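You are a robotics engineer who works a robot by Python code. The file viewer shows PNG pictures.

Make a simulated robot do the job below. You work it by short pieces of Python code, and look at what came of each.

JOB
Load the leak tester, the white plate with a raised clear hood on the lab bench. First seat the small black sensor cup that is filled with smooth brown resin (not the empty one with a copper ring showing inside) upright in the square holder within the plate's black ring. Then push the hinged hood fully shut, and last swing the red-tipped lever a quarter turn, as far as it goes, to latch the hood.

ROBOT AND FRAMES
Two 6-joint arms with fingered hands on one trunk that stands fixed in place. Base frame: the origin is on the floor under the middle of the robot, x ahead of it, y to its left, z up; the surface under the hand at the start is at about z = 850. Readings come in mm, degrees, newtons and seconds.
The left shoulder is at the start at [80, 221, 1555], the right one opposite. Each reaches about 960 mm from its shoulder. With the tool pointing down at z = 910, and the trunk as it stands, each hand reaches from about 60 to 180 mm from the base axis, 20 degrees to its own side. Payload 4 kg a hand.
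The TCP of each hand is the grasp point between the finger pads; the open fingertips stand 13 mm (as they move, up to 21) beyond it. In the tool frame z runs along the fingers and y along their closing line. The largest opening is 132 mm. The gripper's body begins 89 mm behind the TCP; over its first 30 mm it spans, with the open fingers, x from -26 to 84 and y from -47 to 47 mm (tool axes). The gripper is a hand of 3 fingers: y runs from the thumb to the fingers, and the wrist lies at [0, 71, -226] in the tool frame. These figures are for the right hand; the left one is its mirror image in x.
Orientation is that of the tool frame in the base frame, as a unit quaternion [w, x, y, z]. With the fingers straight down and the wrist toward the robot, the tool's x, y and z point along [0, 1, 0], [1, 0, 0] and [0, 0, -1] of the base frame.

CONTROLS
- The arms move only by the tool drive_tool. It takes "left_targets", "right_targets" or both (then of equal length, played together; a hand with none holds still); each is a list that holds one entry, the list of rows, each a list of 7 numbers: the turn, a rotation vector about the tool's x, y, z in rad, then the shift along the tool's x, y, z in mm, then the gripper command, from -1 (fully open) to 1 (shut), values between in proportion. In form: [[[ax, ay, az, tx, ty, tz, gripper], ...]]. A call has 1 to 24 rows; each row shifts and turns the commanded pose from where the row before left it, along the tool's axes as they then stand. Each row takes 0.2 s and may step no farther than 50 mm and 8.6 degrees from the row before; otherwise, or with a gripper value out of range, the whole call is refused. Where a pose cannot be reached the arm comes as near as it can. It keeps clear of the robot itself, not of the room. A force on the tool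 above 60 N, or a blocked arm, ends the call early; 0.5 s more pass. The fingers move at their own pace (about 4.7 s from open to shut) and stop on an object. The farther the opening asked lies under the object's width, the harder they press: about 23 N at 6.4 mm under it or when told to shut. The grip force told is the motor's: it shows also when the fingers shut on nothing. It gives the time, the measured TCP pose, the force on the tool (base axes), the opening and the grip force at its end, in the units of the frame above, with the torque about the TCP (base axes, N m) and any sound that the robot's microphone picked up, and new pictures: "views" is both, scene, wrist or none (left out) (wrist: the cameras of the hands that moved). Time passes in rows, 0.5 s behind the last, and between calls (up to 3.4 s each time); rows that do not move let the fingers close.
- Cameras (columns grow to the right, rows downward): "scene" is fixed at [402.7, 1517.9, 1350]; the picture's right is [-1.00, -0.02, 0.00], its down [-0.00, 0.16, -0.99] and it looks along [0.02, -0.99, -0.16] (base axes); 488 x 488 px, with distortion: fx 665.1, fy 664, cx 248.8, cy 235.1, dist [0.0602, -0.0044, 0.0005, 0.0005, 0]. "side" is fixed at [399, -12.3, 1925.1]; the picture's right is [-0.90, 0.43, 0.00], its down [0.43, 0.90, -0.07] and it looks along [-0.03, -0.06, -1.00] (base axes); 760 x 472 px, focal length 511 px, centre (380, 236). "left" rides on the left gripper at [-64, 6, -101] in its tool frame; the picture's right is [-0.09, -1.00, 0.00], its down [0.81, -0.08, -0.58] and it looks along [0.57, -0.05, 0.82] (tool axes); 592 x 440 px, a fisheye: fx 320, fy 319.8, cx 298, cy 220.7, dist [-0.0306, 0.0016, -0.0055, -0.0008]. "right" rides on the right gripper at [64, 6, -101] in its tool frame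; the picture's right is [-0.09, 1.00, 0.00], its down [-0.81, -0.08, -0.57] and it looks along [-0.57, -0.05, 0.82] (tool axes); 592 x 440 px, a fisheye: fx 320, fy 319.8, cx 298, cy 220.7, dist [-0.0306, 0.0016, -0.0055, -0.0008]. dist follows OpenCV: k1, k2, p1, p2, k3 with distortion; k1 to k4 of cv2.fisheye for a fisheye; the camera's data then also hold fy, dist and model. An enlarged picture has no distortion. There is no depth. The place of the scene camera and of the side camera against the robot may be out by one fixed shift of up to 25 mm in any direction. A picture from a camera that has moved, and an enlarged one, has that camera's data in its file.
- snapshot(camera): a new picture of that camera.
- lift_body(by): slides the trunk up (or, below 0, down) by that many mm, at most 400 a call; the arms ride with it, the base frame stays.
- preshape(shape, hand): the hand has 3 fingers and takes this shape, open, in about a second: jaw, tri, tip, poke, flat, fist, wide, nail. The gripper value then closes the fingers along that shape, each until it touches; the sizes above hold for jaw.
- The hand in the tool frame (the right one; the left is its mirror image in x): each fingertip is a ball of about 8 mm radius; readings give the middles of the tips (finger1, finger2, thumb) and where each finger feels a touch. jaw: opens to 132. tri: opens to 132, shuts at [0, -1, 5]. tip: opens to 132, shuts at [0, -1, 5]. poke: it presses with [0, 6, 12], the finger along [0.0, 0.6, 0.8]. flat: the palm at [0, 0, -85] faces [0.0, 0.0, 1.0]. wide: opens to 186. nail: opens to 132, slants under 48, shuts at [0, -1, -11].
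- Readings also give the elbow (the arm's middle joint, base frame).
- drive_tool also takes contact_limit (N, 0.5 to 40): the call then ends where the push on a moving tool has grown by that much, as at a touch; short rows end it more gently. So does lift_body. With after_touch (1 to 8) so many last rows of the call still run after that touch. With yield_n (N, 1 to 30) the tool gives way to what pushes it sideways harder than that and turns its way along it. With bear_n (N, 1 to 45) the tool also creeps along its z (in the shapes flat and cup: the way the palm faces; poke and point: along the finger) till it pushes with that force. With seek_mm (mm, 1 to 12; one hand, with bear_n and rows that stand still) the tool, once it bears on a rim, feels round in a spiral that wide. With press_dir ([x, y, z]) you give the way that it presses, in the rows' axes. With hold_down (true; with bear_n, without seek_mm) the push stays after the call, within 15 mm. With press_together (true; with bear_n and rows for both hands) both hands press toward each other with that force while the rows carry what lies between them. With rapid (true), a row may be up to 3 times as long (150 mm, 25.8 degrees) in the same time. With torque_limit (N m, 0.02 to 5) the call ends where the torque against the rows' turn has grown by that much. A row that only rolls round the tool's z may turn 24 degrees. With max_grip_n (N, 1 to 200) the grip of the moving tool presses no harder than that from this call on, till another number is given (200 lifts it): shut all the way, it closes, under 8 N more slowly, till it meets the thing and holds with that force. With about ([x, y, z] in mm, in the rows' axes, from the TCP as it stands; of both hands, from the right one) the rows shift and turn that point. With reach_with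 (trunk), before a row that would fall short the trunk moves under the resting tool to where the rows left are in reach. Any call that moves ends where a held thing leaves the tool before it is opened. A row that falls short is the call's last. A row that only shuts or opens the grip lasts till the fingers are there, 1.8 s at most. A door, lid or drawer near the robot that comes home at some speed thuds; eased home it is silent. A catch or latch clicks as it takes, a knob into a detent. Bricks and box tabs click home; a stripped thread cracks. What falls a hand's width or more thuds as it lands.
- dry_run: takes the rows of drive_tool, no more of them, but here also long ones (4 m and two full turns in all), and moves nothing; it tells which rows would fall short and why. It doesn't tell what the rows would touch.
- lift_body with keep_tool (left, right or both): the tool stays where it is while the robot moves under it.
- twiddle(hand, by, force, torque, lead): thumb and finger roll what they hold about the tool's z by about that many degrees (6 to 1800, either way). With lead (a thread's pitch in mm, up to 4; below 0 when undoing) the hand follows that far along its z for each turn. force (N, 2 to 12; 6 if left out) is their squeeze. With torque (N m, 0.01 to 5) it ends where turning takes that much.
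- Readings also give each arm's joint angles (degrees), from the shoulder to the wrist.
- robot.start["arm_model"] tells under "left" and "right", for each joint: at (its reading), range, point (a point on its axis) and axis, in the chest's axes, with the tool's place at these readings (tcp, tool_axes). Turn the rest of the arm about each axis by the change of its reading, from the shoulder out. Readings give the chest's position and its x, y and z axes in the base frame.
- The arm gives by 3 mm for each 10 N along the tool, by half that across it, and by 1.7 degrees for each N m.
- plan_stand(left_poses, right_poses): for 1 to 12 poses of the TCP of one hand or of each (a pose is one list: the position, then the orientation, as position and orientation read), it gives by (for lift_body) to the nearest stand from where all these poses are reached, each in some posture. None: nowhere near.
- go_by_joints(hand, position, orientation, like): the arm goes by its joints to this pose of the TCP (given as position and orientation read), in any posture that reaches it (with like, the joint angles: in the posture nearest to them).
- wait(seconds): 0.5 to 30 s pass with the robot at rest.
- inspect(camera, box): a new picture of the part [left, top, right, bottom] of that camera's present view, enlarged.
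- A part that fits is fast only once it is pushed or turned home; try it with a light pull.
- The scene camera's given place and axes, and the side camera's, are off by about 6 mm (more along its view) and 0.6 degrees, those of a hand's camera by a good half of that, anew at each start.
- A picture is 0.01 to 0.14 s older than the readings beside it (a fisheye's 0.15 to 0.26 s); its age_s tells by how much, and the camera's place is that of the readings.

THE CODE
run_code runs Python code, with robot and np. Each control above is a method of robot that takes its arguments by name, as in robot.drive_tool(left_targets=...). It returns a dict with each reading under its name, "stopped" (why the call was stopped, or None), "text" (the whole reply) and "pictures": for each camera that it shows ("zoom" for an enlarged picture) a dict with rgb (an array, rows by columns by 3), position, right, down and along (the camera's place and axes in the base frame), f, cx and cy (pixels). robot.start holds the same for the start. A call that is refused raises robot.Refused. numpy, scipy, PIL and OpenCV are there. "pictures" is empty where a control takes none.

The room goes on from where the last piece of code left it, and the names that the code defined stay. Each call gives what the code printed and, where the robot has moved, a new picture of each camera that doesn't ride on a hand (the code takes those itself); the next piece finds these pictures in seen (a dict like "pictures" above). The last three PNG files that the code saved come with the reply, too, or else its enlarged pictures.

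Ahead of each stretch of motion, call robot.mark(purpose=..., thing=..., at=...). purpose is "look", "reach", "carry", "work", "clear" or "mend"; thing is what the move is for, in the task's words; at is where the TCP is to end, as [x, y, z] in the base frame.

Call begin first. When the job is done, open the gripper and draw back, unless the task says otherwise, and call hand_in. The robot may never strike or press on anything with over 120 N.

Request:
begin()

```text
The code runs in /workdir/runs/start0.
time_s: 0.0
left_position: [601.2, 219.9, 940.2]
left_orientation: [-0.001, 0.708, 0.707, 0.0]
left_contact_force: [0.0, 0.5, -0.3]
left_wrist_torque: [0.0, -0.03, 0.01]
left_opening: 132.0
left_gripper_force: 0.2
left_shape: jaw
left_fingertips: [[-12.2, 73.9, 4.9], [12.4, 74.3, 5.4], [0.4, -75.4, 4.4]]
left_joint angles: [0.0, 39.1, 0.0, 36.9, 0.0, -115.9, 0.0]
left_elbow: [346.5, 219.4, 1287.0]
right_position: [569.3, -399.4, 941.3]
right_orientation: [-0.001, 0.707, 0.707, 0.0]
right_contact_force: [0.5, 0.1, -0.5]
right_wrist_torque: [-0.01, -0.03, -0.03]
right_opening: 131.8
right_gripper_force: 0.1
right_shape: jaw
right_fingertips: [[11.6, 74.1, 5.5], [-11.6, 74.4, 4.7], [0.2, -74.5, 4.3]]
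right_joint angles: [17.8, 37.2, 0.0, 40.6, -12.5, -115.8, -19.3]
right_elbow: [326.7, -301.7, 1279.4]
trunk travel left (down, up): [-808.0, 32.0]
chest position: [5.1, -1.6, 1556.0]
chest axes: [[1.0, 0.0, -0.0035], [0.0, 1.0, 0.0005], [0.0035, -0.0005, 1.0]]
at 0 s; pictures: scene, side
```

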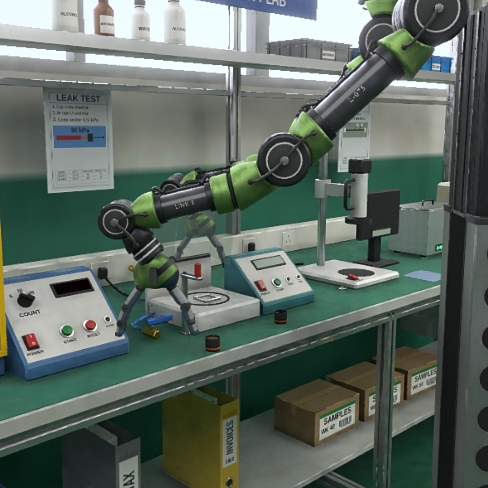

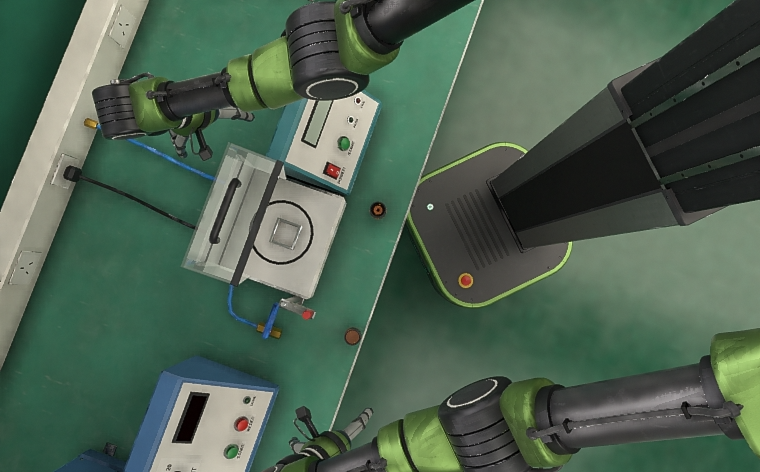

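```python
print(robot.start.keys())
print(robot.start.get('arm_model'))
from PIL import Image
def save(p,name):
    Image.fromarray(np.asarray(p['rgb']).astype(np.uint8)).save(name)
r=robot.inspect(camera='side',box=[170,130,410,370]); zs1=r['pictures']['zoom']; print(r['text']); save(zs1,'a.png')
print({k:v for k,v in zs1.items() if k!='rgb'}, zs1['rgb'].shape)
r=robot.inspect(camera='scene',box=[120,210,300,370]); zc1=r['pictures']['zoom']; save(zc1,'b.png')
print({k:v for k,v in zc1.items() if k!='rgb'}, zc1['rgb'].shape)
```

```text
dict_keys(['stopped', 'text', 'time_s', 'left_position', 'left_orientation', 'left_contact_force', 'left_wrist_torque', 'left_opening', 'left_gripper_force', 'left_shape', 'left_fingertips', 'left_joint angles', 'left_elbow', 'right_position', 'right_orientation', 'right_contact_force', 'right_wrist_torque', 'right_opening', 'right_gripper_force', 'right_shape', 'right_fingertips', 'right_joint angles', 'right_elbow', 'trunk travel left (down, up)', 'chest position', 'chest axes', 'pictures', 'arm_model'])
{'left': {'at': [0.0, 39.11, 0.0, 36.88, 0.0, -115.92, 0.0], 'range': [[-107.0, 107.0], [-66.0, 124.0], [0.0, 0.0], [2.0, 147.0], [-164.0, 164.0], [-115.0, 115.0], [-172.0, 172.0]], 'point': [[74.2, 221.6, 103.9], [74.6, 221.6, 0.3], [145.8, 221.6, -86.8], [341.5, 221.5, -265.8], [438.7, 221.4, -328.8], [664.5, 221.4, -384.3], [619.8, 221.4, -438.2]], 'axis': [[-0.0035, 0.0005, 1.0], [0.0, -1.0, 0.0005], [0.0, 0.0, 0.0], [0.0, -1.0, 0.0005], [-0.9711, 0.0001, 0.2388], [0.0, -1.0, 0.0004], [0.6392, 0.0003, 0.7691]], 'slides': [False, False, False, False, False, False, False], 'tcp': [594.9, 221.3, -610.3], 'tool_axes': [[0.0, 1.0, -0.0005], [1.0, 0.0, 0.0047], [0.0047, -0.0005, -1.0]]}, 'right': {'at': [17.76, 37.24, 0.0, 40.62, -12.54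, -115.81, -19.34], 'range': [[-107.0, 107.0], [-66.0, 124.0], [0.0, 0.0], [2.0, 147.0], [-164.0, 164.0], [-115.0, 115.0], [-172.0, 172.0]], 'point': [[74.2, -220.0, 104.1], [74.6, -220.1, 0.5], [139.7, -240.9, -88.8], [320.4, -298.6, -274.2], [414.9, -328.9, -333.9], [631.6, -398.3, -382.1], [586.9, -398.3, -436.0]], 'axis': [[0.0035, -0.0005, -1.0], [-0.3051, -0.9523, -0.0006], [0.0, 0.0, 0.0], [-0.3051, -0.9523, -0.0006], [0.9317, -0.2984, -0.207], [-0.2551, -0.9434, 0.2119], [-0.6383, -0.0003, -0.7698]], 'slides': [False, False, False, False, False, False, False], 'tcp': [562.2, -398.4, -608.1], 'tool_axes': [[0.0001, 1.0, -0.0005], [1.0, -0.0001, 0.0058], [0.0058, -0.0005, -1.0]]}}
1.97 times; it has an f, cx and cy of its own
{'position': array([ 399. ,  -12.3, 1925.1]), 'right': array([-0.9036,  0.4284,  0.    ]), 'down': array([ 0.4274,  0.9015, -0.0678]), 'along': array([-0.029 , -0.0612, -0.9977]), 'f': 1005.0, 'cx': 557.0, 'cy': 208.5, 'age_s': 0.099} (472, 760, 3)
{'position': array([ 402.7, 1517.9, 1350. ]), 'right': array([-0.9998, -0.0204,  0.    ]), 'down': array([-0.0033,  0.1601, -0.9871]), 'along': array([ 0.0201, -0.9869, -0.1601]), 'f': 1806.1, 'cx': 348.9, 'cy': 95.2, 'age_s': 0.079} (488, 488, 3)
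at 0 s; pictures: a.png, b.png
```

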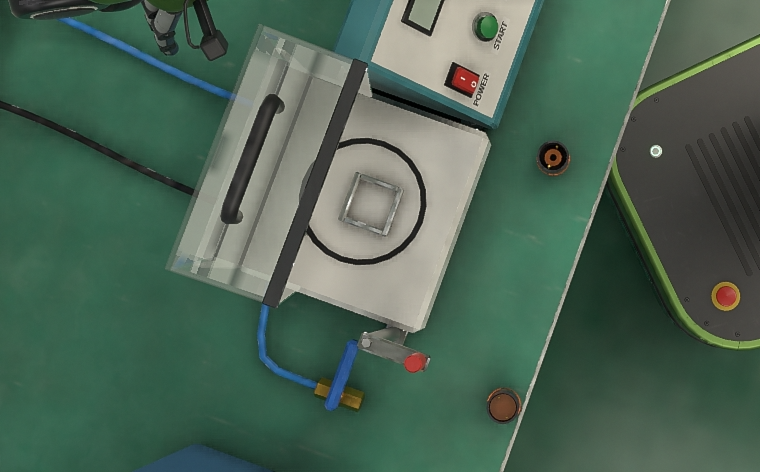

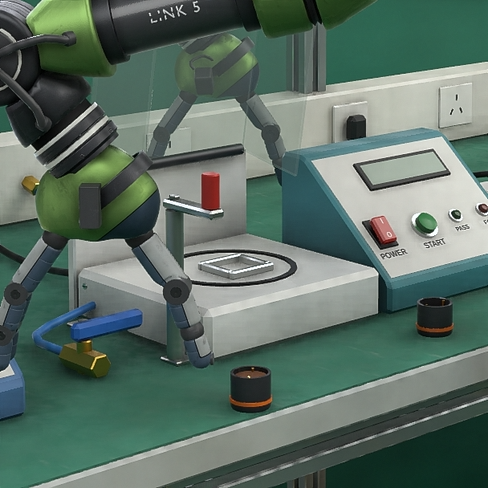

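```python
def insp(cam,box,name=None):
    r=robot.inspect(camera=cam,box=box); p=r['pictures']['zoom']
    if name: save(p,name)
    print(name,{k:v for k,v in p.items() if k in('f','cx','cy')})
    return p
zs2=insp('side',[255,275,375,355],'a.png')
zc2=insp('scene',[165,255,265,360],'b.png')
zc3=insp('scene',[130,165,260,295],'c.png')
```

```text
a.png {'f': 3015.0, 'cx': 763.5, 'cy': -230.1}
b.png {'f': 3093.3, 'cx': 400.8, 'cy': -92.6}
c.png {'f': 2494.7, 'cx': 445.4, 'cy': 263.0}
at 0 s; pictures: a.png, b.png, c.png
```

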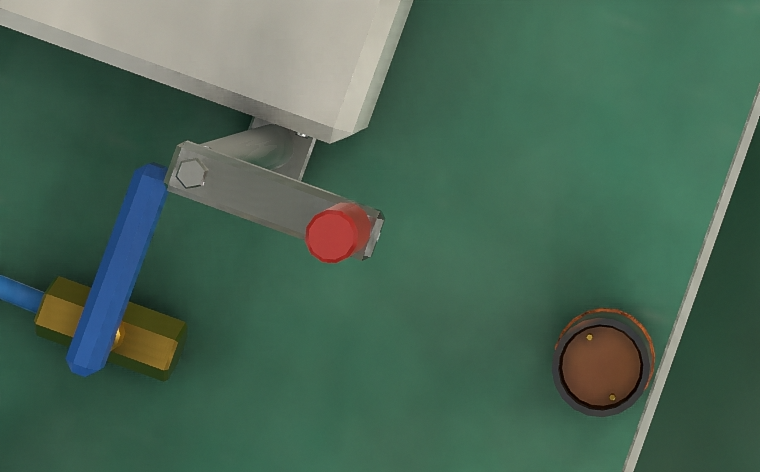

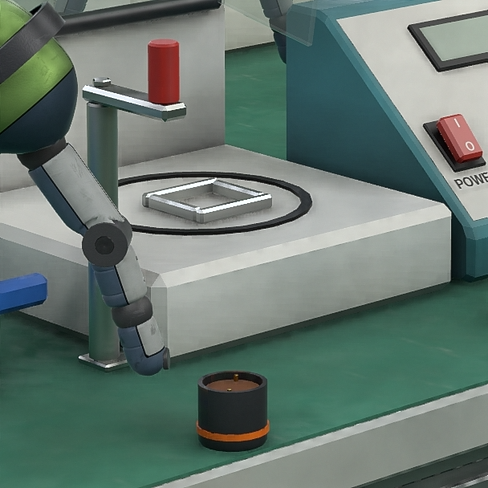

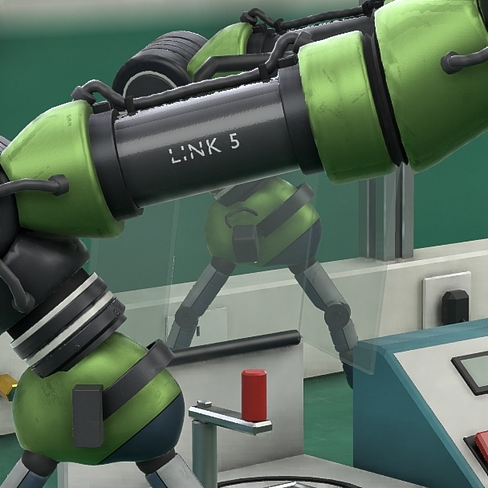

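```python
pl0=robot.snapshot(camera='left')['pictures']['left']; save(pl0,'a.png')
pr0=robot.snapshot(camera='right')['pictures']['right']; save(pr0,'b.png')
print({k:v for k,v in pl0.items() if k!='rgb'})
print({k:v for k,v in pr0.items() if k!='rgb'})
zs3=insp('side',[175,135,325,295],'c.png')
```

```text
{'position': array([ 607.5,  156. , 1041. ]), 'right': array([-0.9956, -0.0936,  0.0015]), 'down': array([-0.0757,  0.8144,  0.5754]), 'along': array([-0.0551,  0.5728, -0.8179]), 'f': 320.0, 'cx': 298.0, 'cy': 220.7, 'fy': 319.8, 'dist': array([-0.0306,  0.0016, -0.0055, -0.0008]), 'model': 'fisheye', 'age_s': 0.177}
{'position': array([ 574.3, -335.4, 1043.6]), 'right': array([ 0.9958, -0.0912, -0.0011]), 'down': array([-0.0739, -0.8143,  0.5757]), 'along': array([-0.0534, -0.5731, -0.8177]), 'f': 320.0, 'cx': 298.0, 'cy': 220.7, 'fy': 319.8, 'dist': array([-0.0306,  0.0016, -0.0055, -0.0008]), 'model': 'fisheye', 'age_s': 0.211}
c.png {'f': 1507.5, 'cx': 763.5, 'cy': 297.9}
at 0 s; pictures: a.png, b.png, c.png
```

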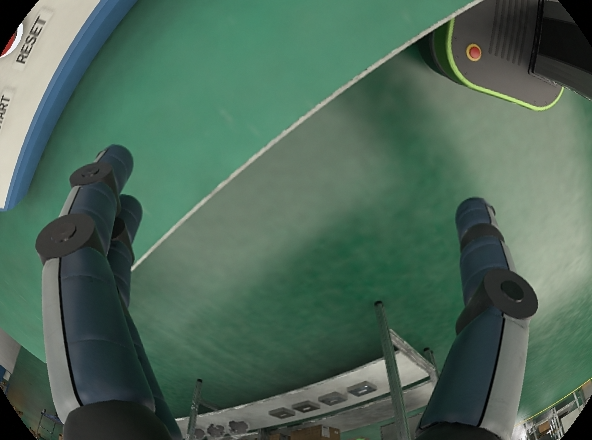

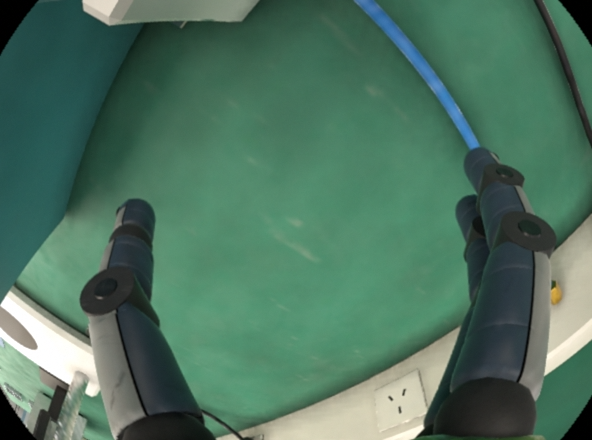

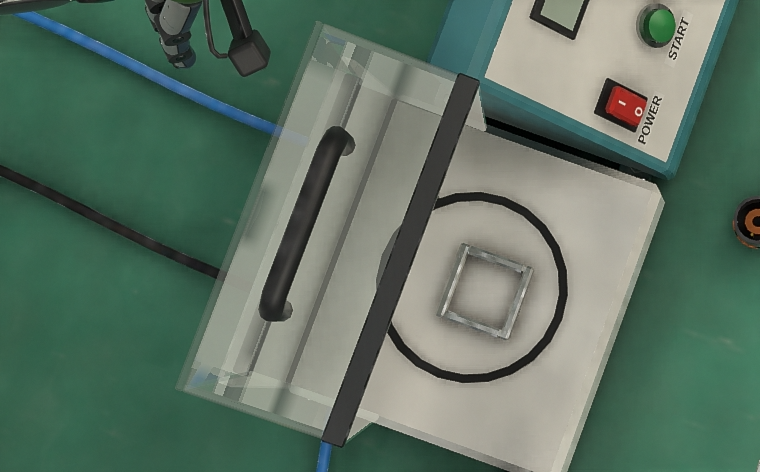

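```python
import cv2
from scipy.spatial.transform import Rotation as Rot
def ray(p,u,v):
    if p.get('model')=='fisheye':
        K=np.array([[p['f'],0,p['cx']],[0,p['fy'],p['cy']],[0,0,1.]])
        x,y=cv2.fisheye.undistortPoints(np.array([[[u,v]]],float),K,np.array(p['dist'],float).reshape(4,1))[0,0]
    elif 'dist' in p:
        K=np.array([[p['f'],0,p['cx']],[0,p['fy'],p['cy']],[0,0,1.]])
        x,y=cv2.undistortPoints(np.array([[[u,v]]],float),K,np.array(p['dist'],float))[0,0]
    else:
        x,y=(u-p['cx'])/p['f'],(v-p['cy'])/p['f']
    d=x*np.array(p['right'])+y*np.array(p['down'])+np.array(p['along'])
    return np.array(p['position'],float),d/np.linalg.norm(d)
def proj(p,X):
    d=np.array(X,float)-p['position']; c=np.array([d@p['right'],d@p['down'],d@p['along']])
    if p.get('model')=='fisheye':
        r=np.hypot(c[0],c[1]); th=np.arctan2(r,c[2]); k=p['dist']
        td=th*(1+k[0]*th**2+k[1]*th**4+k[2]*th**6+k[3]*th**8)
        return np.array([p['f']*td*c[0]/r+p['cx'],p['fy']*td*c[1]/r+p['cy']])
    if 'dist' in p:
        K=np.array([[p['f'],0,p['cx']],[0,p['fy'],p['cy']],[0,0,1.]])
        return cv2.projectPoints(c.reshape(1,3),np.zeros(3),np.zeros(3),K,np.array(p['dist'],float))[0].ravel()
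    return np.array([p['f']*c[0]/c[2]+p['cx'],p['f']*c[1]/c[2]+p['cy']])
def tri(*rays):
    A=np.zeros((3,3));b=np.zeros(3)
    for o,d in rays:
        M=np.eye(3)-np.outer(d,d);A+=M;b+=M@o
    X=np.linalg.solve(A,b)
    return X,[round(float(np.linalg.norm(np.cross(X-o,d))),1) for o,d in rays]
def onz(r,z):
    o,d=r; return o+d*(z-o[2])/d[2]
def Rq(q): return Rot.from_quat([q[1],q[2],q[3],q[0]]).as_matrix()
np.set_printoptions(precision=1,suppress=True)
print('cup top',tri(ray(zs2,601,367),ray(zc2,232,381)))
print('red top',tri(ray(zs2,331,237),ray(zc2,163,42)))
print('pivot bolt',tri(ray(zs2,190,173),ray(zc2,101,79)))
print('holder',tri(ray(zs3,485,291),ray(zc2,207,194)))
print('holder corners')
for a,b in [((464,244),(214,178)),((533,267),(271,195)),((508,339),(198,211)),((439,315),(143,194))]:
    print(tri(ray(zs3,*a),ray(zc2,*b)))
S=robot.start
for h in ['left','right']:
    R=Rq(S[h+'_orientation']);P=np.array(S[h+'_position'])
    for t in S[h+'_fingertips']:
        X=P+R@np.array(t); print(h,X,proj(S['pictures']['scene'],X),proj(S['pictures']['side'],X))
zs4=insp('side',[275,392,395,472],'a.png')
zc4=insp('scene',[105,265,205,345],'b.png')
zs5=insp('side',[155,90,275,170],'c.png')
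for h in ['left','right']:
    R=Rq(S[h+'_orientation']);P=np.array(S[h+'_position'])
    for t in S[h+'_fingertips']:
        X=P+R@np.array(t); print(h,X,proj(zs4,X),proj(zc4,X),proj(zs5,X),proj(zc3,X))
```

```text
cup top (array([509.8,  84.8, 885.7]), [3.5, 3.5])
red top (array([ 549.5,    2.9, 1035.1]), [3.2, 3.2])
pivot bolt (array([ 584.8,  -32.2, 1008.1]), [3.5, 3.5])
holder (array([ 540.9, -158.5,  915.1]), [4.2, 4.2])
holder corners
(array([ 540.1, -193.3,  915.5]), [3.9, 3.9])
(array([ 505.1, -159.4,  914.6]), [4.3, 4.3])
(array([ 541.7, -122.5,  914.7]), [5.4, 5.4])
(array([ 576. , -156.9,  915.1]), [4.7, 4.7])
left [675.1 207.6 935.2] [128.8 332.1] [297.9 438.8]
left [675.5 232.2 934.7] [126.1 336.1] [303.2 450.8]
left [525.8 220.4 935.9] [201.1 334. ] [372.2 410.6]
right [ 643.4 -387.8  935.7] [180.  270.2] [185.5 150.9]
right [ 643.7 -411.   936.5] [180.9 268.3] [180.5 140.4]
right [ 494.8 -399.2  937.1] [230.8 269.1] [251.9 113.7]
a.png {'f': 3015.0, 'cx': 645.5, 'cy': -920.4}
b.png {'f': 3255.2, 'cx': 701.9, 'cy': -97.8}
c.png {'f': 3015.0, 'cx': 1353.5, 'cy': 861.4}
left [675.1 207.6 935.2] [161.  275.9] [116.2 376.3] [ 869.  2057.7] [ -3.4 626.3]
left [675.5 232.2 934.7] [192.2 347.1] [103.4 395.5] [ 900.2 2128.9] [-13.3 641. ]
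left [525.8 220.4 935.9] [599.2 109.6] [468.8 386.2] [1307.2 1891.4] [266.8 633.9]
right [ 643.4 -387.8  935.7] [ -501.9 -1422.3] [365.4  74.1] [206.1 359.5] [187.5 394.7]
right [ 643.7 -411.   936.5] [ -531.8 -1484.6] [369.6  64.7] [176.2 297.2] [190.7 387.5]
right [ 494.8 -399.2  937.1] [ -110.2 -1641.8] [613.9  68.8] [597.8 140. ] [378.  390.7]
at 0 s; pictures: a.png, b.png, c.png
```

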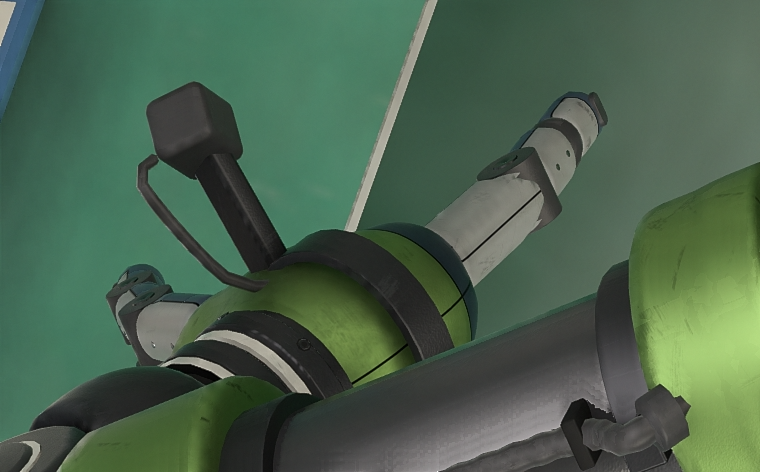

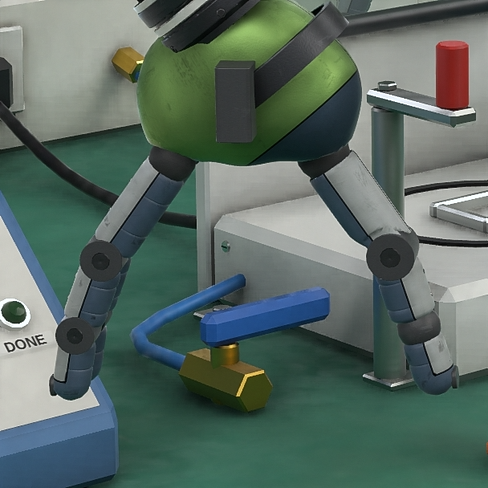

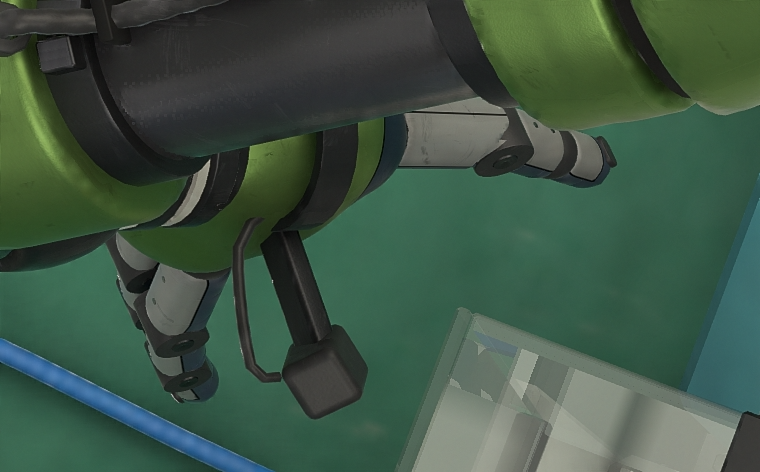

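```python
zc5=insp('scene',[170,215,250,295],'a.png')
zc6=insp('scene',[110,90,290,270],'b.png')
zs6=insp('side',[180,215,300,295],'c.png')
```

```text
a.png {'f': 4052.9, 'cx': 480.4, 'cy': 122.5}
b.png {'f': 1804.4, 'cx': 375.9, 'cy': 393.1}
c.png {'f': 3015.0, 'cx': 1206.0, 'cy': 123.9}
at 0 s; pictures: a.png, b.png, c.png
```

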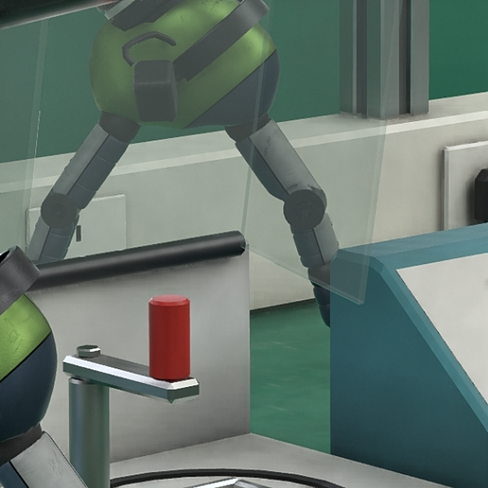

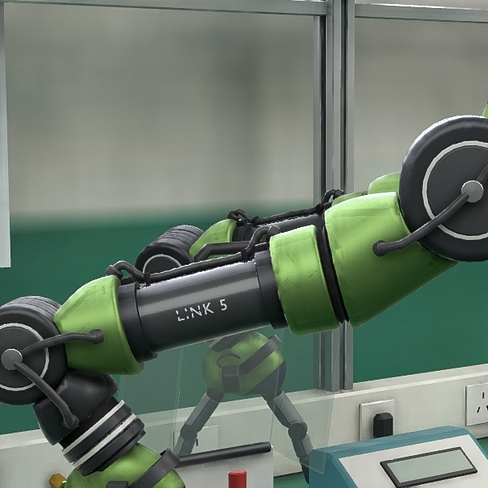

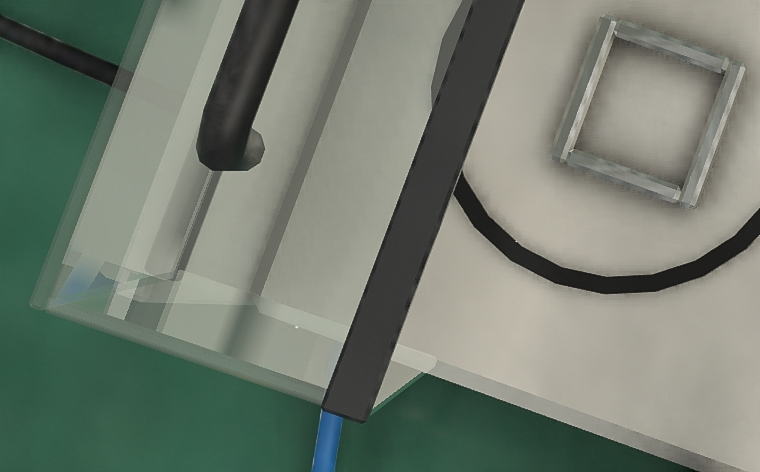

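```python
from PIL import ImageDraw
def crop(p,c,half=45,s=5,marks=()):
    im=Image.fromarray(np.asarray(p['rgb']).astype(np.uint8))
    x0,y0=int(c[0]-half),int(c[1]-half)
    im=im.crop((x0,y0,x0+2*half,y0+2*half)).resize((2*half*s,2*half*s),Image.BICUBIC)
    d=ImageDraw.Draw(im)
    for x in range((x0//10+1)*10,x0+2*half,10):
        d.line([((x-x0+.5)*s,0),((x-x0+.5)*s,8)],fill='yellow'); d.text(((x-x0)*s-6,9),str(x),fill='yellow')
    for y in range((y0//10+1)*10,y0+2*half,10):
        d.line([(0,(y-y0+.5)*s),(8,(y-y0+.5)*s)],fill='yellow'); d.text((10,(y-y0)*s-3),str(y),fill='yellow')
    for m in marks:
        u,v=(m[0]-x0+.5)*s,(m[1]-y0+.5)*s; r=(m[2] if len(m)>2 else 1)*s
        d.ellipse([u-r,v-r,u+r,v+r],outline='red')
    return im
def mosaic(ims,name,n=3):
    w,h=ims[0].size; M=Image.new('RGB',(w*min(n,len(ims)),h*((len(ims)+n-1)//n)))
    for i,im in enumerate(ims): M.paste(im,((i%n)*w,(i//n)*h))
    M.save(name)
mosaic([crop(zs4,(573,117),marks=[(573,117,25)]),crop(zs4,(140,288),marks=[(140,288,24)]),crop(zs5,(582,162),marks=[(582,162,25)]),crop(zs5,(194,380),marks=[(194,380,24)]),crop(zc4,(432,374),marks=[(432,374,21)]),crop(zc4,(71,380),marks=[(71,380,20)])],'a.png')
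```

```text
at 0 s; pictures: a.png
```

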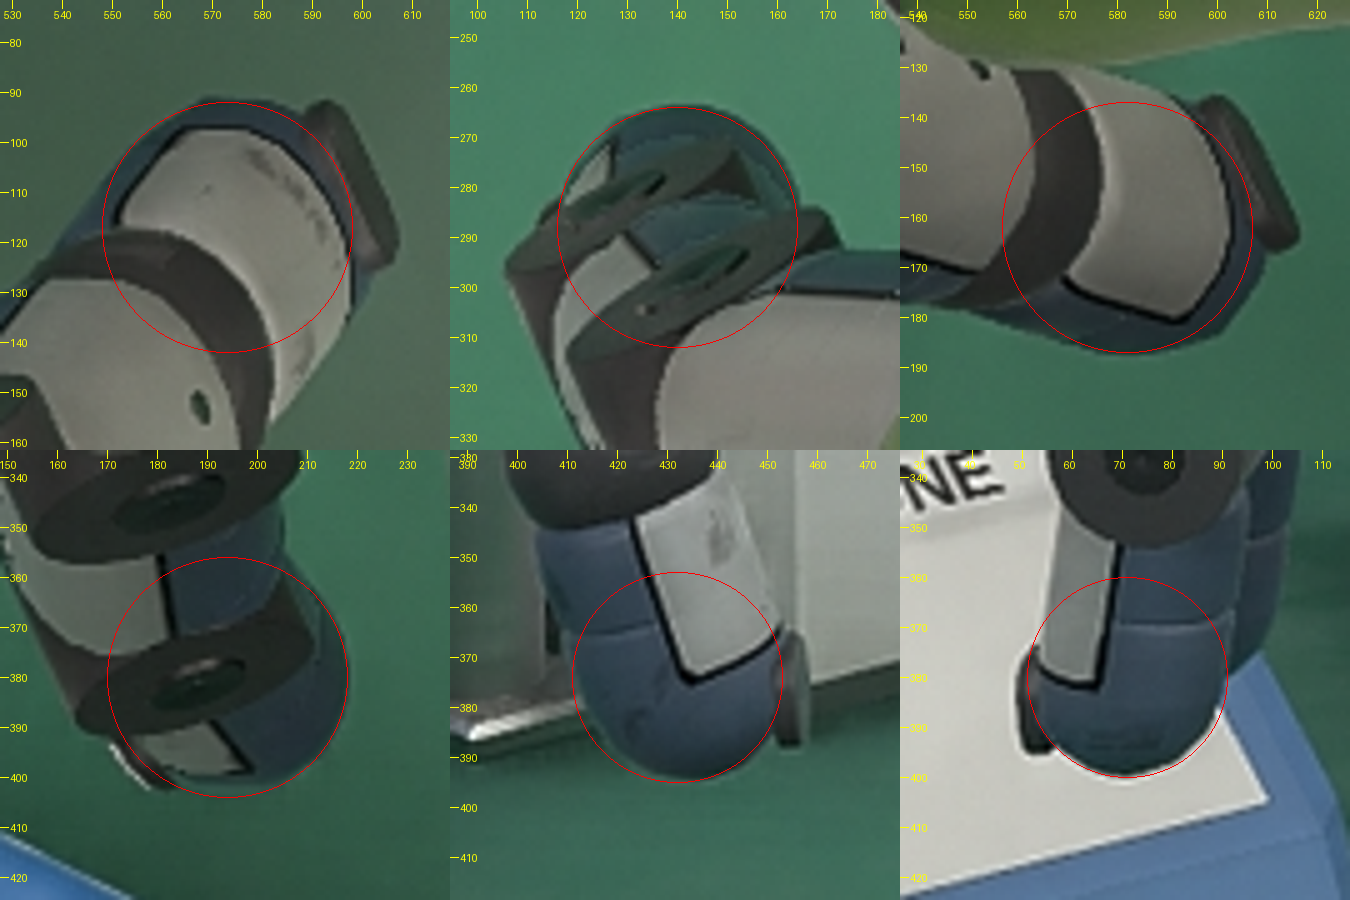

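```python
from scipy.optimize import least_squares
def camname(p):
    return 'scene' if abs(p['position'][1]-1517.9)<1 else ('side' if abs(p['position'][2]-1925.1)<1 else None)
def corr(p,x):
    n=camname(p); 
    if n is None: return p
    i=3 if n=='scene' else 9
    R=Rot.from_rotvec(np.radians(x[i+3:i+6])).as_matrix()
    q=dict(p); q['position']=np.array(p['position'])+x[:3]+x[i:i+3]
    for k in('right','down','along'): q[k]=R@np.array(p[k])
    return q
def tipw(S,h,t): return np.array(S[h+'_position'])+Rq(S[h+'_orientation'])@np.array(t,float)
known=[(zs4,(574,116),tipw(S,'left',[0,-75,4.3])),(zs4,(140,287.5),tipw(S,'left',[-12,74,5])),
(zs5,(584,162),tipw(S,'right',[0,-75,4.3])),(zs5,(194,378.5),tipw(S,'right',[12,74,5])),
(zc4,(432,373),tipw(S,'left',[0,-75,4.3])),(zc4,(71,379.5),tipw(S,'left',[12,74,5])),
(zc5,(336,311),tipw(S,'right',[0,-75,4.3]))]
pairs=[((zs2,601,367),(zc2,232,381)),((zs2,331,237),(zc2,163,42)),((zs2,190,173),(zc2,101,79)),((zs3,486,291),(zc2,207,194))]
def fit():
    def res(x):
        r=list(x[:3]/14)+list(x[3:6]/np.array([4,7,4]))+list(x[6:9]/0.4)+list(x[9:12]/np.array([4,4,7]))+list(x[12:15]/0.4)
        for p,uv,X in known:
            o,d=ray(corr(p,x),*uv); r+=list(np.cross(X-o,d)/0.8)
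        for a,b in pairs:
            o1,d1=ray(corr(a[0],x),*a[1:]);o2,d2=ray(corr(b[0],x),*b[1:]);n=np.cross(d1,d2);r.append((o1-o2)@n/np.linalg.norm(n)/0.8)
        return np.array(r)
    s=least_squares(res,np.zeros(15)); print(np.round(s.x,2),s.cost); print(s.fun[15:]); return s.x
CX=fit()
def cray(p,u,v): return ray(corr(p,CX),u,v)
def cproj(p,X): return proj(corr(p,CX),X)
for a,b in pairs: print(tri(cray(*a),cray(*b)))
for a,b in [((464,244),(214,178)),((533,267),(271,195)),((508,339),(198,211)),((439,315),(143,194))]:
    print(tri(cray(zs3,*a),cray(zc2,*b)))
```

```text
[-8.4  1.9  6.7  1.1  2.2  0.3  0.4  0.4 -0.2 -1.8 -0.6  0.8 -0.2 -0.1
  0.1] 5.490558044741971
[-1.1  1.   0.1  0.9 -0.   0.2  0.6  0.2 -0.  -0.5  0.4 -0.3  0.1 -0.3
  0.8 -0.  -0.   0.1 -0.3 -0.2  0.7 -0.2 -1.  -1.   0.4]
(array([498.2,  84.4, 879.4]), [0.1, 0.1])
(array([ 538.7,    1.9, 1029.2]), [0.4, 0.4])
(array([ 574.2,  -33.8, 1001.6]), [0.4, 0.4])
(array([ 529.4, -162. ,  906.7]), [0.2, 0.2])
(array([ 528.9, -197.8,  906.8]), [0.5, 0.5])
(array([ 493.5, -163.3,  906.2]), [0.1, 0.1])
(array([ 530.5, -125.8,  906.6]), [1.2, 1.2])
(array([ 565.2, -160.8,  906.6]), [0.2, 0.2])
at 0 s; pictures: none, as the robot has not moved
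```

```python
zs7=insp('side',[245,195,325,275])
zc7=insp('scene',[185,280,265,360])
zs8=insp('side',[312,297,392,377])
c1=cproj(zs7,[529.4,-162,906.7]);c2=cproj(zc7,[529.4,-162,906.7]);c3=cproj(zc7,[498.2,84.4,865]);c4=cproj(zs8,[498.2,84.4,879])
mosaic([crop(zs7,c1,110,3),crop(zc7,c2,110,3),crop(zc7,c3,66,5),crop(zs8,c4,66,5)],'a.png',2)
save(zc7,'b.png')
```

```text
None {'f': 3015.0, 'cx': 940.5, 'cy': 241.9}
None {'f': 4057.1, 'cx': 388.9, 'cy': -273.9}
None {'f': 3015.0, 'cx': 545.2, 'cy': -359.9}
at 0 s; pictures: a.png, b.png
```

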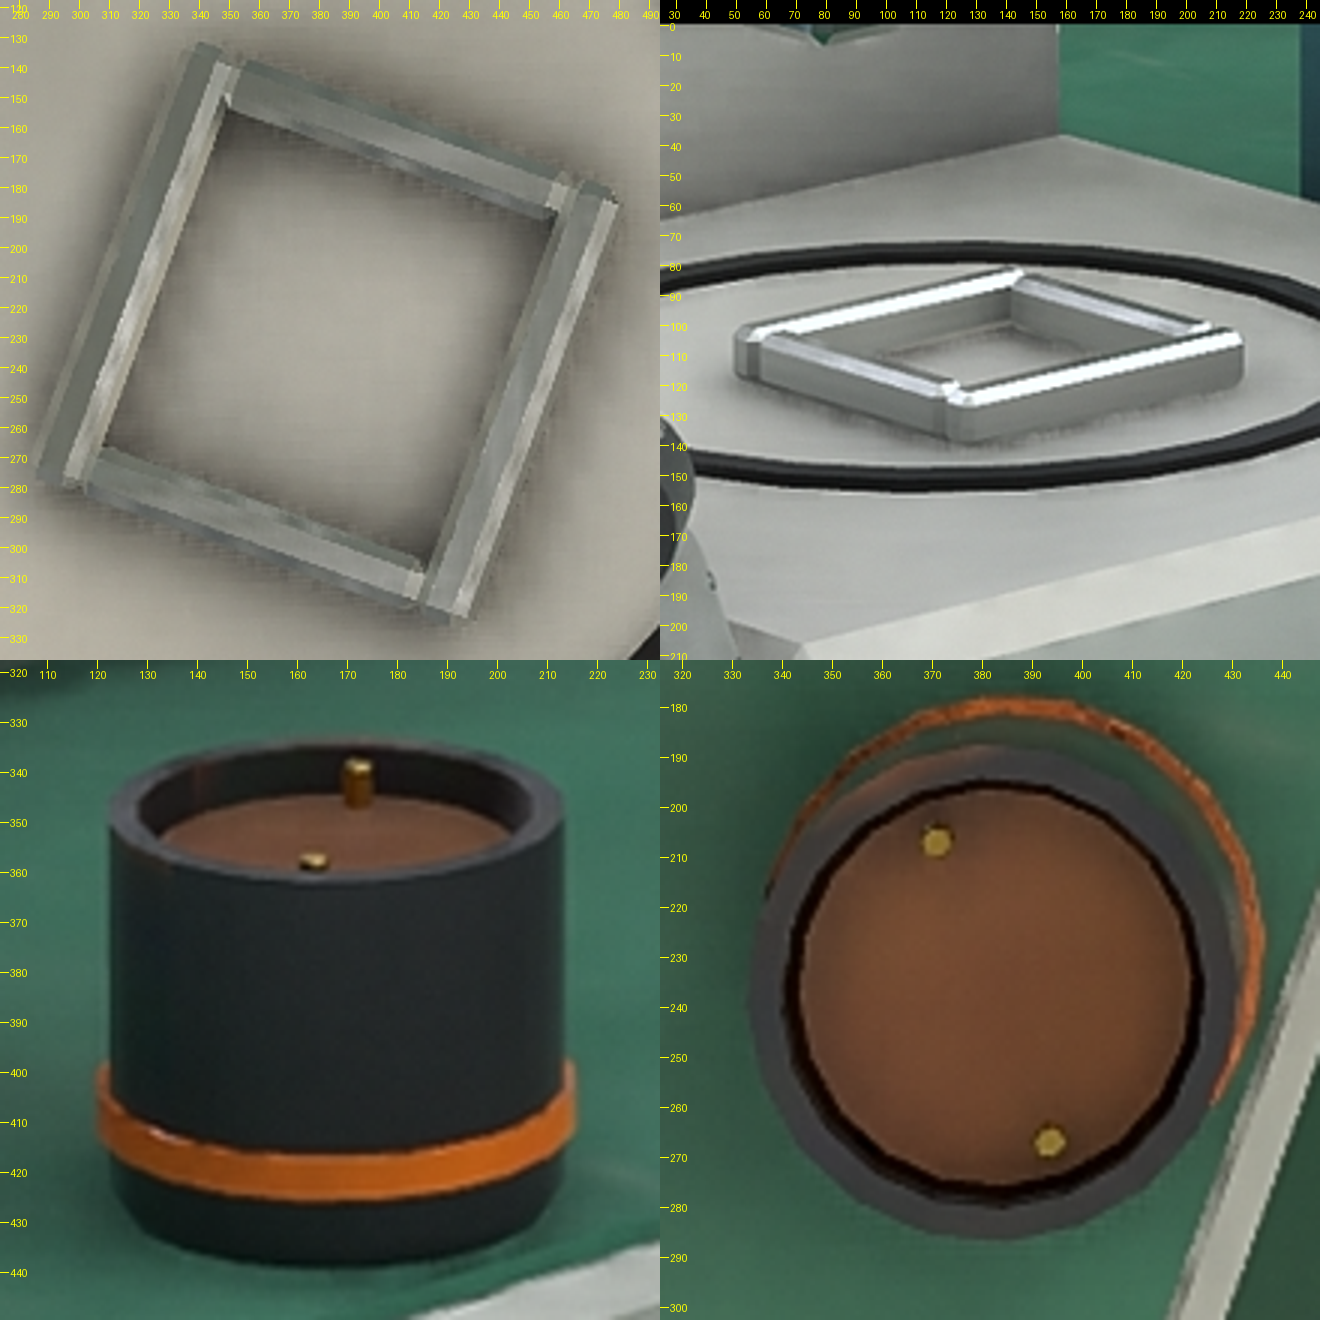

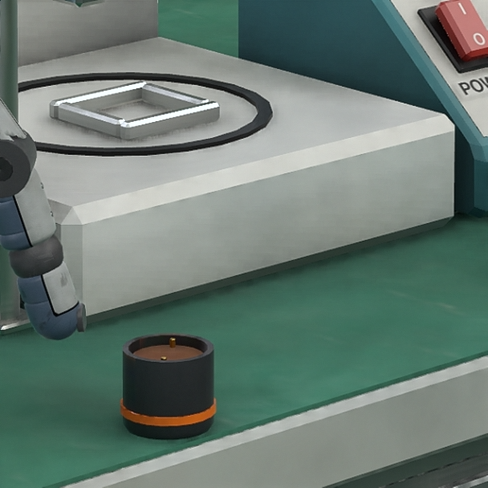

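```python
cup_top=tri(cray(zs8,382.3,237.3),cray(zc7,167.8,347.5));print(cup_top)
hc=[tri(cray(zs7,*a),cray(zc7,*b)) for a,b in [((345,142),(143,84)),((469,187),(211,103)),((422,314),(124,122)),((297,269),(57,102))]]
print(hc); H=np.mean([h[0] for h in hc],0);print(H)
# plate edges on z=900
for uv in [(490,136),(424,322),(412,328),(296,288),(373,97)]: print(uv,onz(cray(zs1,*uv),900))
a=onz(cray(zs2,0,0),900)
e1=onz(cray(zs2,333,124),900);e2=onz(cray(zs2,0,9),900);e3=onz(cray(zs2,379,0),900)
print(e1,e2,e3,np.degrees(np.arctan2(*(e1-e2)[[1,0]])))
b1=onz(cray(zs3,468,76),1200);b2=onz(cray(zs3,334,443),1200);print(b1,b2,np.linalg.norm(b1-b2),np.degrees(np.arctan2(*(b2-b1)[[1,0]])))
ang=np.radians(44.6); Lx=np.array([np.cos(ang),np.sin(ang),0]);Fx=np.array([-np.sin(ang),np.cos(ang),0]);Z=np.array([0,0,1.])
H0=np.array([H[0],H[1],0])
def T(X): d=np.array(X)-H0; return np.array([d@Fx,d@Lx,d[2]])
def W(f,l,z): return H0+f*Fx+l*Lx+z*Z
def onl(r,l):
    o,d=r; return o+d*(l-(o-H0)@Lx)/(d@Lx)
def onf(r,f):
    o,d=r; return o+d*(f-(o-H0)@Fx)/(d@Fx)
for uv in [(490,136),(424,322),(412,328),(296,288),(373,97)]: print(uv,T(onz(cray(zs1,*uv),900)))
print('pivot',T([574.2,-33.8,1001.6]),'red',T([538.7,1.9,1029.2]))
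print('back corner',T(onz(cray(zc7,158,37),900)))
for l in(-95,-100,-105):
    print(l,'hinge',T(onl(cray(zc5,240,243),l)),'hood corner',T(onl(cray(zc5,363,303),l)),T(onl(cray(zc5,387,120),l)),T(onl(cray(zc5,265,100),l)))
for z in (1150,1175,1200,1225):
    print(z,[T(onz(cray(zs3,*uv),z)) for uv in [(479,79),(345,446),(458,73),(323,440),(319,21),(177,387),(338,130),(272,318)]])
```

```text
(array([498.2,  84.4, 879.3]), [0.2, 0.2])
[(array([ 529. , -194.9,  906.2]), [0.5, 0.5]), (array([ 497.2, -162.7,  906.5]), [0.4, 0.4]), (array([ 530.9, -130. ,  906.5]), [0.7, 0.7]), (array([ 562.6, -162.3,  906.3]), [0.2, 0.2])]
[ 529.9 -162.5  906.4]
(490, 136) [ 390.3 -174.9  900. ]
(424, 322) [532.4 -30.2 900. ]
(412, 328) [546.  -29.9 900. ]
(296, 288) [ 636.5 -117.7  900. ]
(373, 97) [ 482.9 -263.8  900. ]
[544.  -30.6 900. ] [ 630.5 -114.7  900. ] [512.2 -62.1 900. ] 135.8205929639596
[ 453.  -219.2 1200. ] [ 586.3  -83.2 1200. ] 190.45715957063112 45.566755875381325
(490, 136) [  89.2 -108.1  900. ]
(424, 322) [ 92.5  94.6 900. ]
(412, 328) [ 83.1 104.5 900. ]
(296, 288) [-42.9 107.3 900. ]
(373, 97) [ -39.1 -104.6  900. ]
pivot [  60.5  121.9 1001.6] red [ 110.9  121.6 1029.2]
back corner [-100.6  -99.2  900. ]
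-95 hinge [-102.1  -95.   990.1] hood corner [-17.7 -95.  975.6] [  -2.2  -95.  1060.1] [ -84.3  -95.  1058.9]
-100 hinge [-108.  -100.   988.6] hood corner [ -23.2 -100.   973.9] [  -7.7 -100.  1058.9] [ -90.1 -100.  1057.6]
-105 hinge [-113.9 -105.   987. ] hood corner [ -28.8 -105.   972.3] [ -13.2 -105.  1057.6] [ -96.  -105.  1056.4]
1150 [array([   6.5, -102. , 1150. ]), array([   9.8,  101.4, 1150. ]), array([  -5. , -101.2, 1150. ]), array([  -2. ,  102.5, 1150. ]), array([ -83.9, -102. , 1150. ]), array([ -83.1,  103. , 1150. ]), array([ -53.4,  -51.2, 1150. ]), array([ -49.9,   52.7, 1150. ])]
1175 [array([  12.9,  -98.5, 1175. ]), array([  16.1,   98.4, 1175. ]), array([   1.7,  -97.8, 1175. ]), array([   4.7,   99.4, 1175. ]), array([ -74.6,  -98.5, 1175. ]), array([ -73.8,   99.9, 1175. ]), array([ -45.1,  -49.4, 1175. ]), array([ -41.7,   51.2, 1175. ])]
1200 [array([  19.3,  -95.1, 1200. ]), array([  22.4,   95.3, 1200. ]), array([   8.5,  -94.3, 1200. ]), array([  11.3,   96.3, 1200. ]), array([ -65.3,  -95.1, 1200. ]), array([ -64.6,   96.8, 1200. ]), array([ -36.8,  -47.6, 1200. ]), array([ -33.5,   49.7, 1200. ])]
1225 [array([  25.7,  -91.6, 1225. ]), array([  28.7,   92.3, 1225. ]), array([  15.3,  -90.9, 1225. ]), array([  18. ,   93.2, 1225. ]), array([ -56. ,  -91.6, 1225. ]), array([ -55.3,   93.7, 1225. ]), array([ -28.4,  -45.8, 1225. ]), array([ -25.3,   48.2, 1225. ])]
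at 0 s; pictures: none, as the robot has not moved
```

```python
ang=np.radians(45.5); Lx=np.array([np.cos(ang),np.sin(ang),0]);Fx=np.array([-np.sin(ang),np.cos(ang),0])
AM=robot.start['arm_model']; CH=np.array(S['chest position']); CA=np.array(S['chest axes']).T
def fk(h,q,ch=None):
    m=AM[h]; R=np.eye(3); t=np.zeros(3); pts=[];axs=[]
    ch=CH if ch is None else ch
    for i in range(7):
        a=np.array(m['axis'][i]);p=np.array(m['point'][i])
        pts.append(ch+CA@(R@p+t)); axs.append(CA@R@a)
        if np.linalg.norm(a)<.5: continue
        Ri=Rot.from_rotvec(a/np.linalg.norm(a)*np.radians(q[i]-m['at'][i])).as_matrix()
        t=t+R@(p-Ri@p); R=R@Ri
    return ch+CA@(R@np.array(m['tcp'])+t), CA@R@np.array(m['tool_axes']).T, np.array(pts),np.array(axs)
def ik(h,P,R,q0):
    idx=[0,1,3,4,5,6]
    def f(x):
        q=np.zeros(7);q[idx]=x;p,r,_,_=fk(h,q)
        return np.r_[p-P,200*Rot.from_matrix(r.T@R).as_rotvec()]
    s=least_squares(f,np.array(q0,float)[idx]);q=np.zeros(7);q[idx]=s.x;return q,s.cost
def ori(yaw,lean=0,pitch=0):
    # yaw: heading of tool y; lean: about tool y; pitch: about tool x
    R0=np.array([[0,1,0],[1,0,0],[0,0,-1.]]).T
    return Rot.from_euler('z',yaw,degrees=True).as_matrix()@R0@Rot.from_euler('y',-lean,degrees=True).as_matrix()@Rot.from_euler('x',-pitch,degrees=True).as_matrix()
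def quat(R): q=Rot.from_matrix(R).as_quat(); return [q[3],q[0],q[1],q[2]]
q0=S['left_joint angles']; print(fk('left',q0)[:2])
for yaw,lean in [(45,25),(70,20),(80,18),(90,18),(90,15)]:
    R=ori(yaw,lean); print(yaw,lean,np.round(R[:,2],2).tolist())
    q=np.array(q0)
    for s in np.linspace(0,1,8): q,c=ik('left',(1-s)*np.array(S['left_position'])+s*np.array([498,84,875]),ori(yaw*s,lean*s),q)
    print(' cup',q,round(c,2))
    q,c=ik('left',np.array([530,-162,925]),R,q); _,_,pts,axs=fk('left',q)
    print(' holder',q,round(c,2),'wrist',T(pts[5]),'axis f,l,z',np.round([axs[5]@Fx,axs[5]@Lx,axs[5][2]],2).tolist(),'elbow',pts[3])
print('box',[onz(cray(S['pictures']['side'],*uv),z) for uv,z in [((280,388),890),((200,356),850),((163,372),1010)]])
print('empty cup',tri(cray(zs1,553,159),cray(zc1,434,303)))
```

```text
(array([598. , 220. , 943.7]), array([[-0.,  1.,  0.],
       [ 1., -0., -0.],
       [-0.,  0., -1.]]))
45 25 [0.3, -0.3, -0.91]
 cup [ -2.7   5.6   0.   72.6  43.9 -92.7  34.7] 0.0
 holder [-31.4  22.1   0.   58.5  46.8 -74.   56.3] 0.0 wrist [  95.1   71.9 1129.5] axis f,l,z [-0.27, -0.64, 0.72] elbow [ 230.   128.2 1222.9]
70 20 [0.32, -0.12, -0.94]
 cup [ -6.7   0.6   0.   79.8  44.8 -77.   60.1] 0.0
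 holder [-35.7  19.3   0.   63.9  39.5 -59.5  85. ] 0.0 wrist [  99.9   32.7 1137. ] axis f,l,z [-0.19, -0.75, 0.63] elbow [ 209.6  126.6 1214.9]
80 18 [0.3, -0.05, -0.95]
 cup [ -8.5  -0.6   0.   81.5  43.4 -70.6  70.7] 0.0
 holder [-37.3  19.2   0.   64.5  34.7 -54.4  97.6] 0.0 wrist [  97.9   19.1 1139.6] axis f,l,z [-0.16, -0.81, 0.57] elbow [ 206.5  123.3 1214.6]
90 18 [0.31, -0.0, -0.95]
 cup [-10.6  -2.3   0.   83.5  41.5 -62.7  80.4] 0.0
 holder [-39.3  18.6   0.   65.5  27.7 -48.5 110.8] 0.0 wrist [  99.6    1.9 1139.6] axis f,l,z [-0.13, -0.88, 0.46] elbow [ 200.   121.6 1212.8]
90 15 [0.26, -0.0, -0.97]
 cup [-10.3  -0.7   0.   82.3  41.  -65.5  82.6] 0.0
 holder [-38.5  20.1   0.   63.8  29.3 -50.9 111. ] 0.0 wrist [  91.6    9.8 1142.9] axis f,l,z [-0.14, -0.86, 0.49] elbow [ 208.5  117.7 1217. ]
box [array([671.2, 112.6, 890. ]), array([806.1, -13.9, 850. ]), array([ 815.3,  -15.9, 1010. ])]
empty cup (array([ 340.1, -127.7,  878.6]), [0.6, 0.6])
at 0 s; pictures: none, as the robot has not moved
```

```python
from scipy.spatial.transform import Slerp
cmd={'P':np.array(S['left_position'],float),'R':Rq(S['left_orientation']),'g':-1.0}
last=S
def G(o): return float(np.clip(1-2*o/132,-1,1))
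def rows_for(poses):
    P,R=cmd['P'],cmd['R'];rows=[]
    for p,r,g in poses:
        rows.append([float(v) for v in np.r_[Rot.from_matrix(R.T@r).as_rotvec(),R.T@(p-P),g]]);P,R=p,r
    return rows
def ease(n): 
    t=np.arange(1,n+1)/n; return t*t*(3-2*t)
def slerp(R0,R1,s): return R0@Rot.from_rotvec(s*Rot.from_matrix(R0.T@R1).as_rotvec()).as_matrix()
def line(P,R=None,g=None,n=8,frm=None,smooth=True):
    P0,R0,g0=frm if frm else (cmd['P'],cmd['R'],cmd['g']); R=R0 if R is None else R; g=g0 if g is None else g
    ss=ease(n) if smooth else np.arange(1,n+1)/n
    return [(P0+s*(np.array(P,float)-P0),slerp(R0,R,s),g) for s in ss]
def show(r):
    for k in ['stopped','time_s','left_position','left_contact_force','left_wrist_torque','left_opening','left_gripper_force','left_fingertips','left_joint angles']: print(k,r.get(k))
    for l in r['text'].split('\n'):
        if not l.startswith(('right_','time_s','left_position','left_orient','left_contact','left_wrist','left_opening','left_gripper_f','left_fingertips','left_joint','left_elbow','left_shape','chest axes','trunk')): print('  ',l)
def go(poses,**kw):
    global last
    r=robot.drive_tool(left_targets=[rows_for(poses)],**kw); last=r
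    Pm=np.array(r['left_position'],float);Rm=Rq(r['left_orientation'])
    print('err',Pm-poses[-1][0],np.degrees(Rot.from_matrix(poses[-1][1].T@Rm).as_rotvec()))
    if r['stopped'] or any(k in kw for k in('yield_n','bear_n')): cmd.update(P=Pm,R=Rm,g=poses[-1][2])
    else: cmd.update(P=poses[-1][0],R=poses[-1][1],g=poses[-1][2])
    show(r); return r
Rg=ori(80,18)
cup=np.array([498.2,84.4,871.0])
Pg=cup-Rg@np.array([0,1.0,4.7])
pre=Pg+[0,0,48]
poses=line(pre,Rg,G(64),n=16)
print(robot.dry_run(left_targets=[rows_for(poses)])['text'])
robot.mark(purpose='reach',thing='sensor cup filled with brown resin',at=[float(v) for v in Pg])
r=go(poses,views='wrist')
pl1=r['pictures']['left'];save(pl1,'a.png');print(proj(pl1,[498.2,84.4,879.3]))
```

```text
left hand would fall short: row 2, 3, 4, 5, 6, 7, 8, 9, 10, 11, 12 (row 2: joint 5 at its end (1 is at the shoulder); short by 5.0 mm and 2.0 degrees; another posture of the arm reaches the last pose; with reach_with the robot looks for a place from which the rows are in reach)
left fingertips at the last pose, as now bent (base frame): [[521.0, 155.0, 924.0], [498.0, 159.0, 917.0], [483.0, 10.0, 922.0]]
err [103.6 133.3  15.7] [12.6 14.8 78.1]
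stopped None
time_s 1.2
left_position [600.2, 217.0, 939.2]
left_contact_force [-0.5, 0.2, 0.3]
left_wrist_torque [0.0, 0.02, -0.01]
left_opening 69.7
left_gripper_force 3.3
left_fingertips [[-12.3, 43.2, 4.5], [12.2, 43.4, 5.0], [0.1, -42.6, 3.8]]
left_joint angles [0.0, 38.8, 0.0, 37.3, 1.0, -115.8, 1.1]
   left hand out of reach, approached as far as the arm can: row 2 (row 2: joint 5 at its end (1 is at the shoulder); short by 5.0 mm and 2.0 degrees)
   left joints allow a turn about the tool's z of: [170.0, -170.0]
   chest position: [5.2, -1.6, 1556.0]
[508.4 -30.6]
at 1 s; pictures: scene, side, a.png
```

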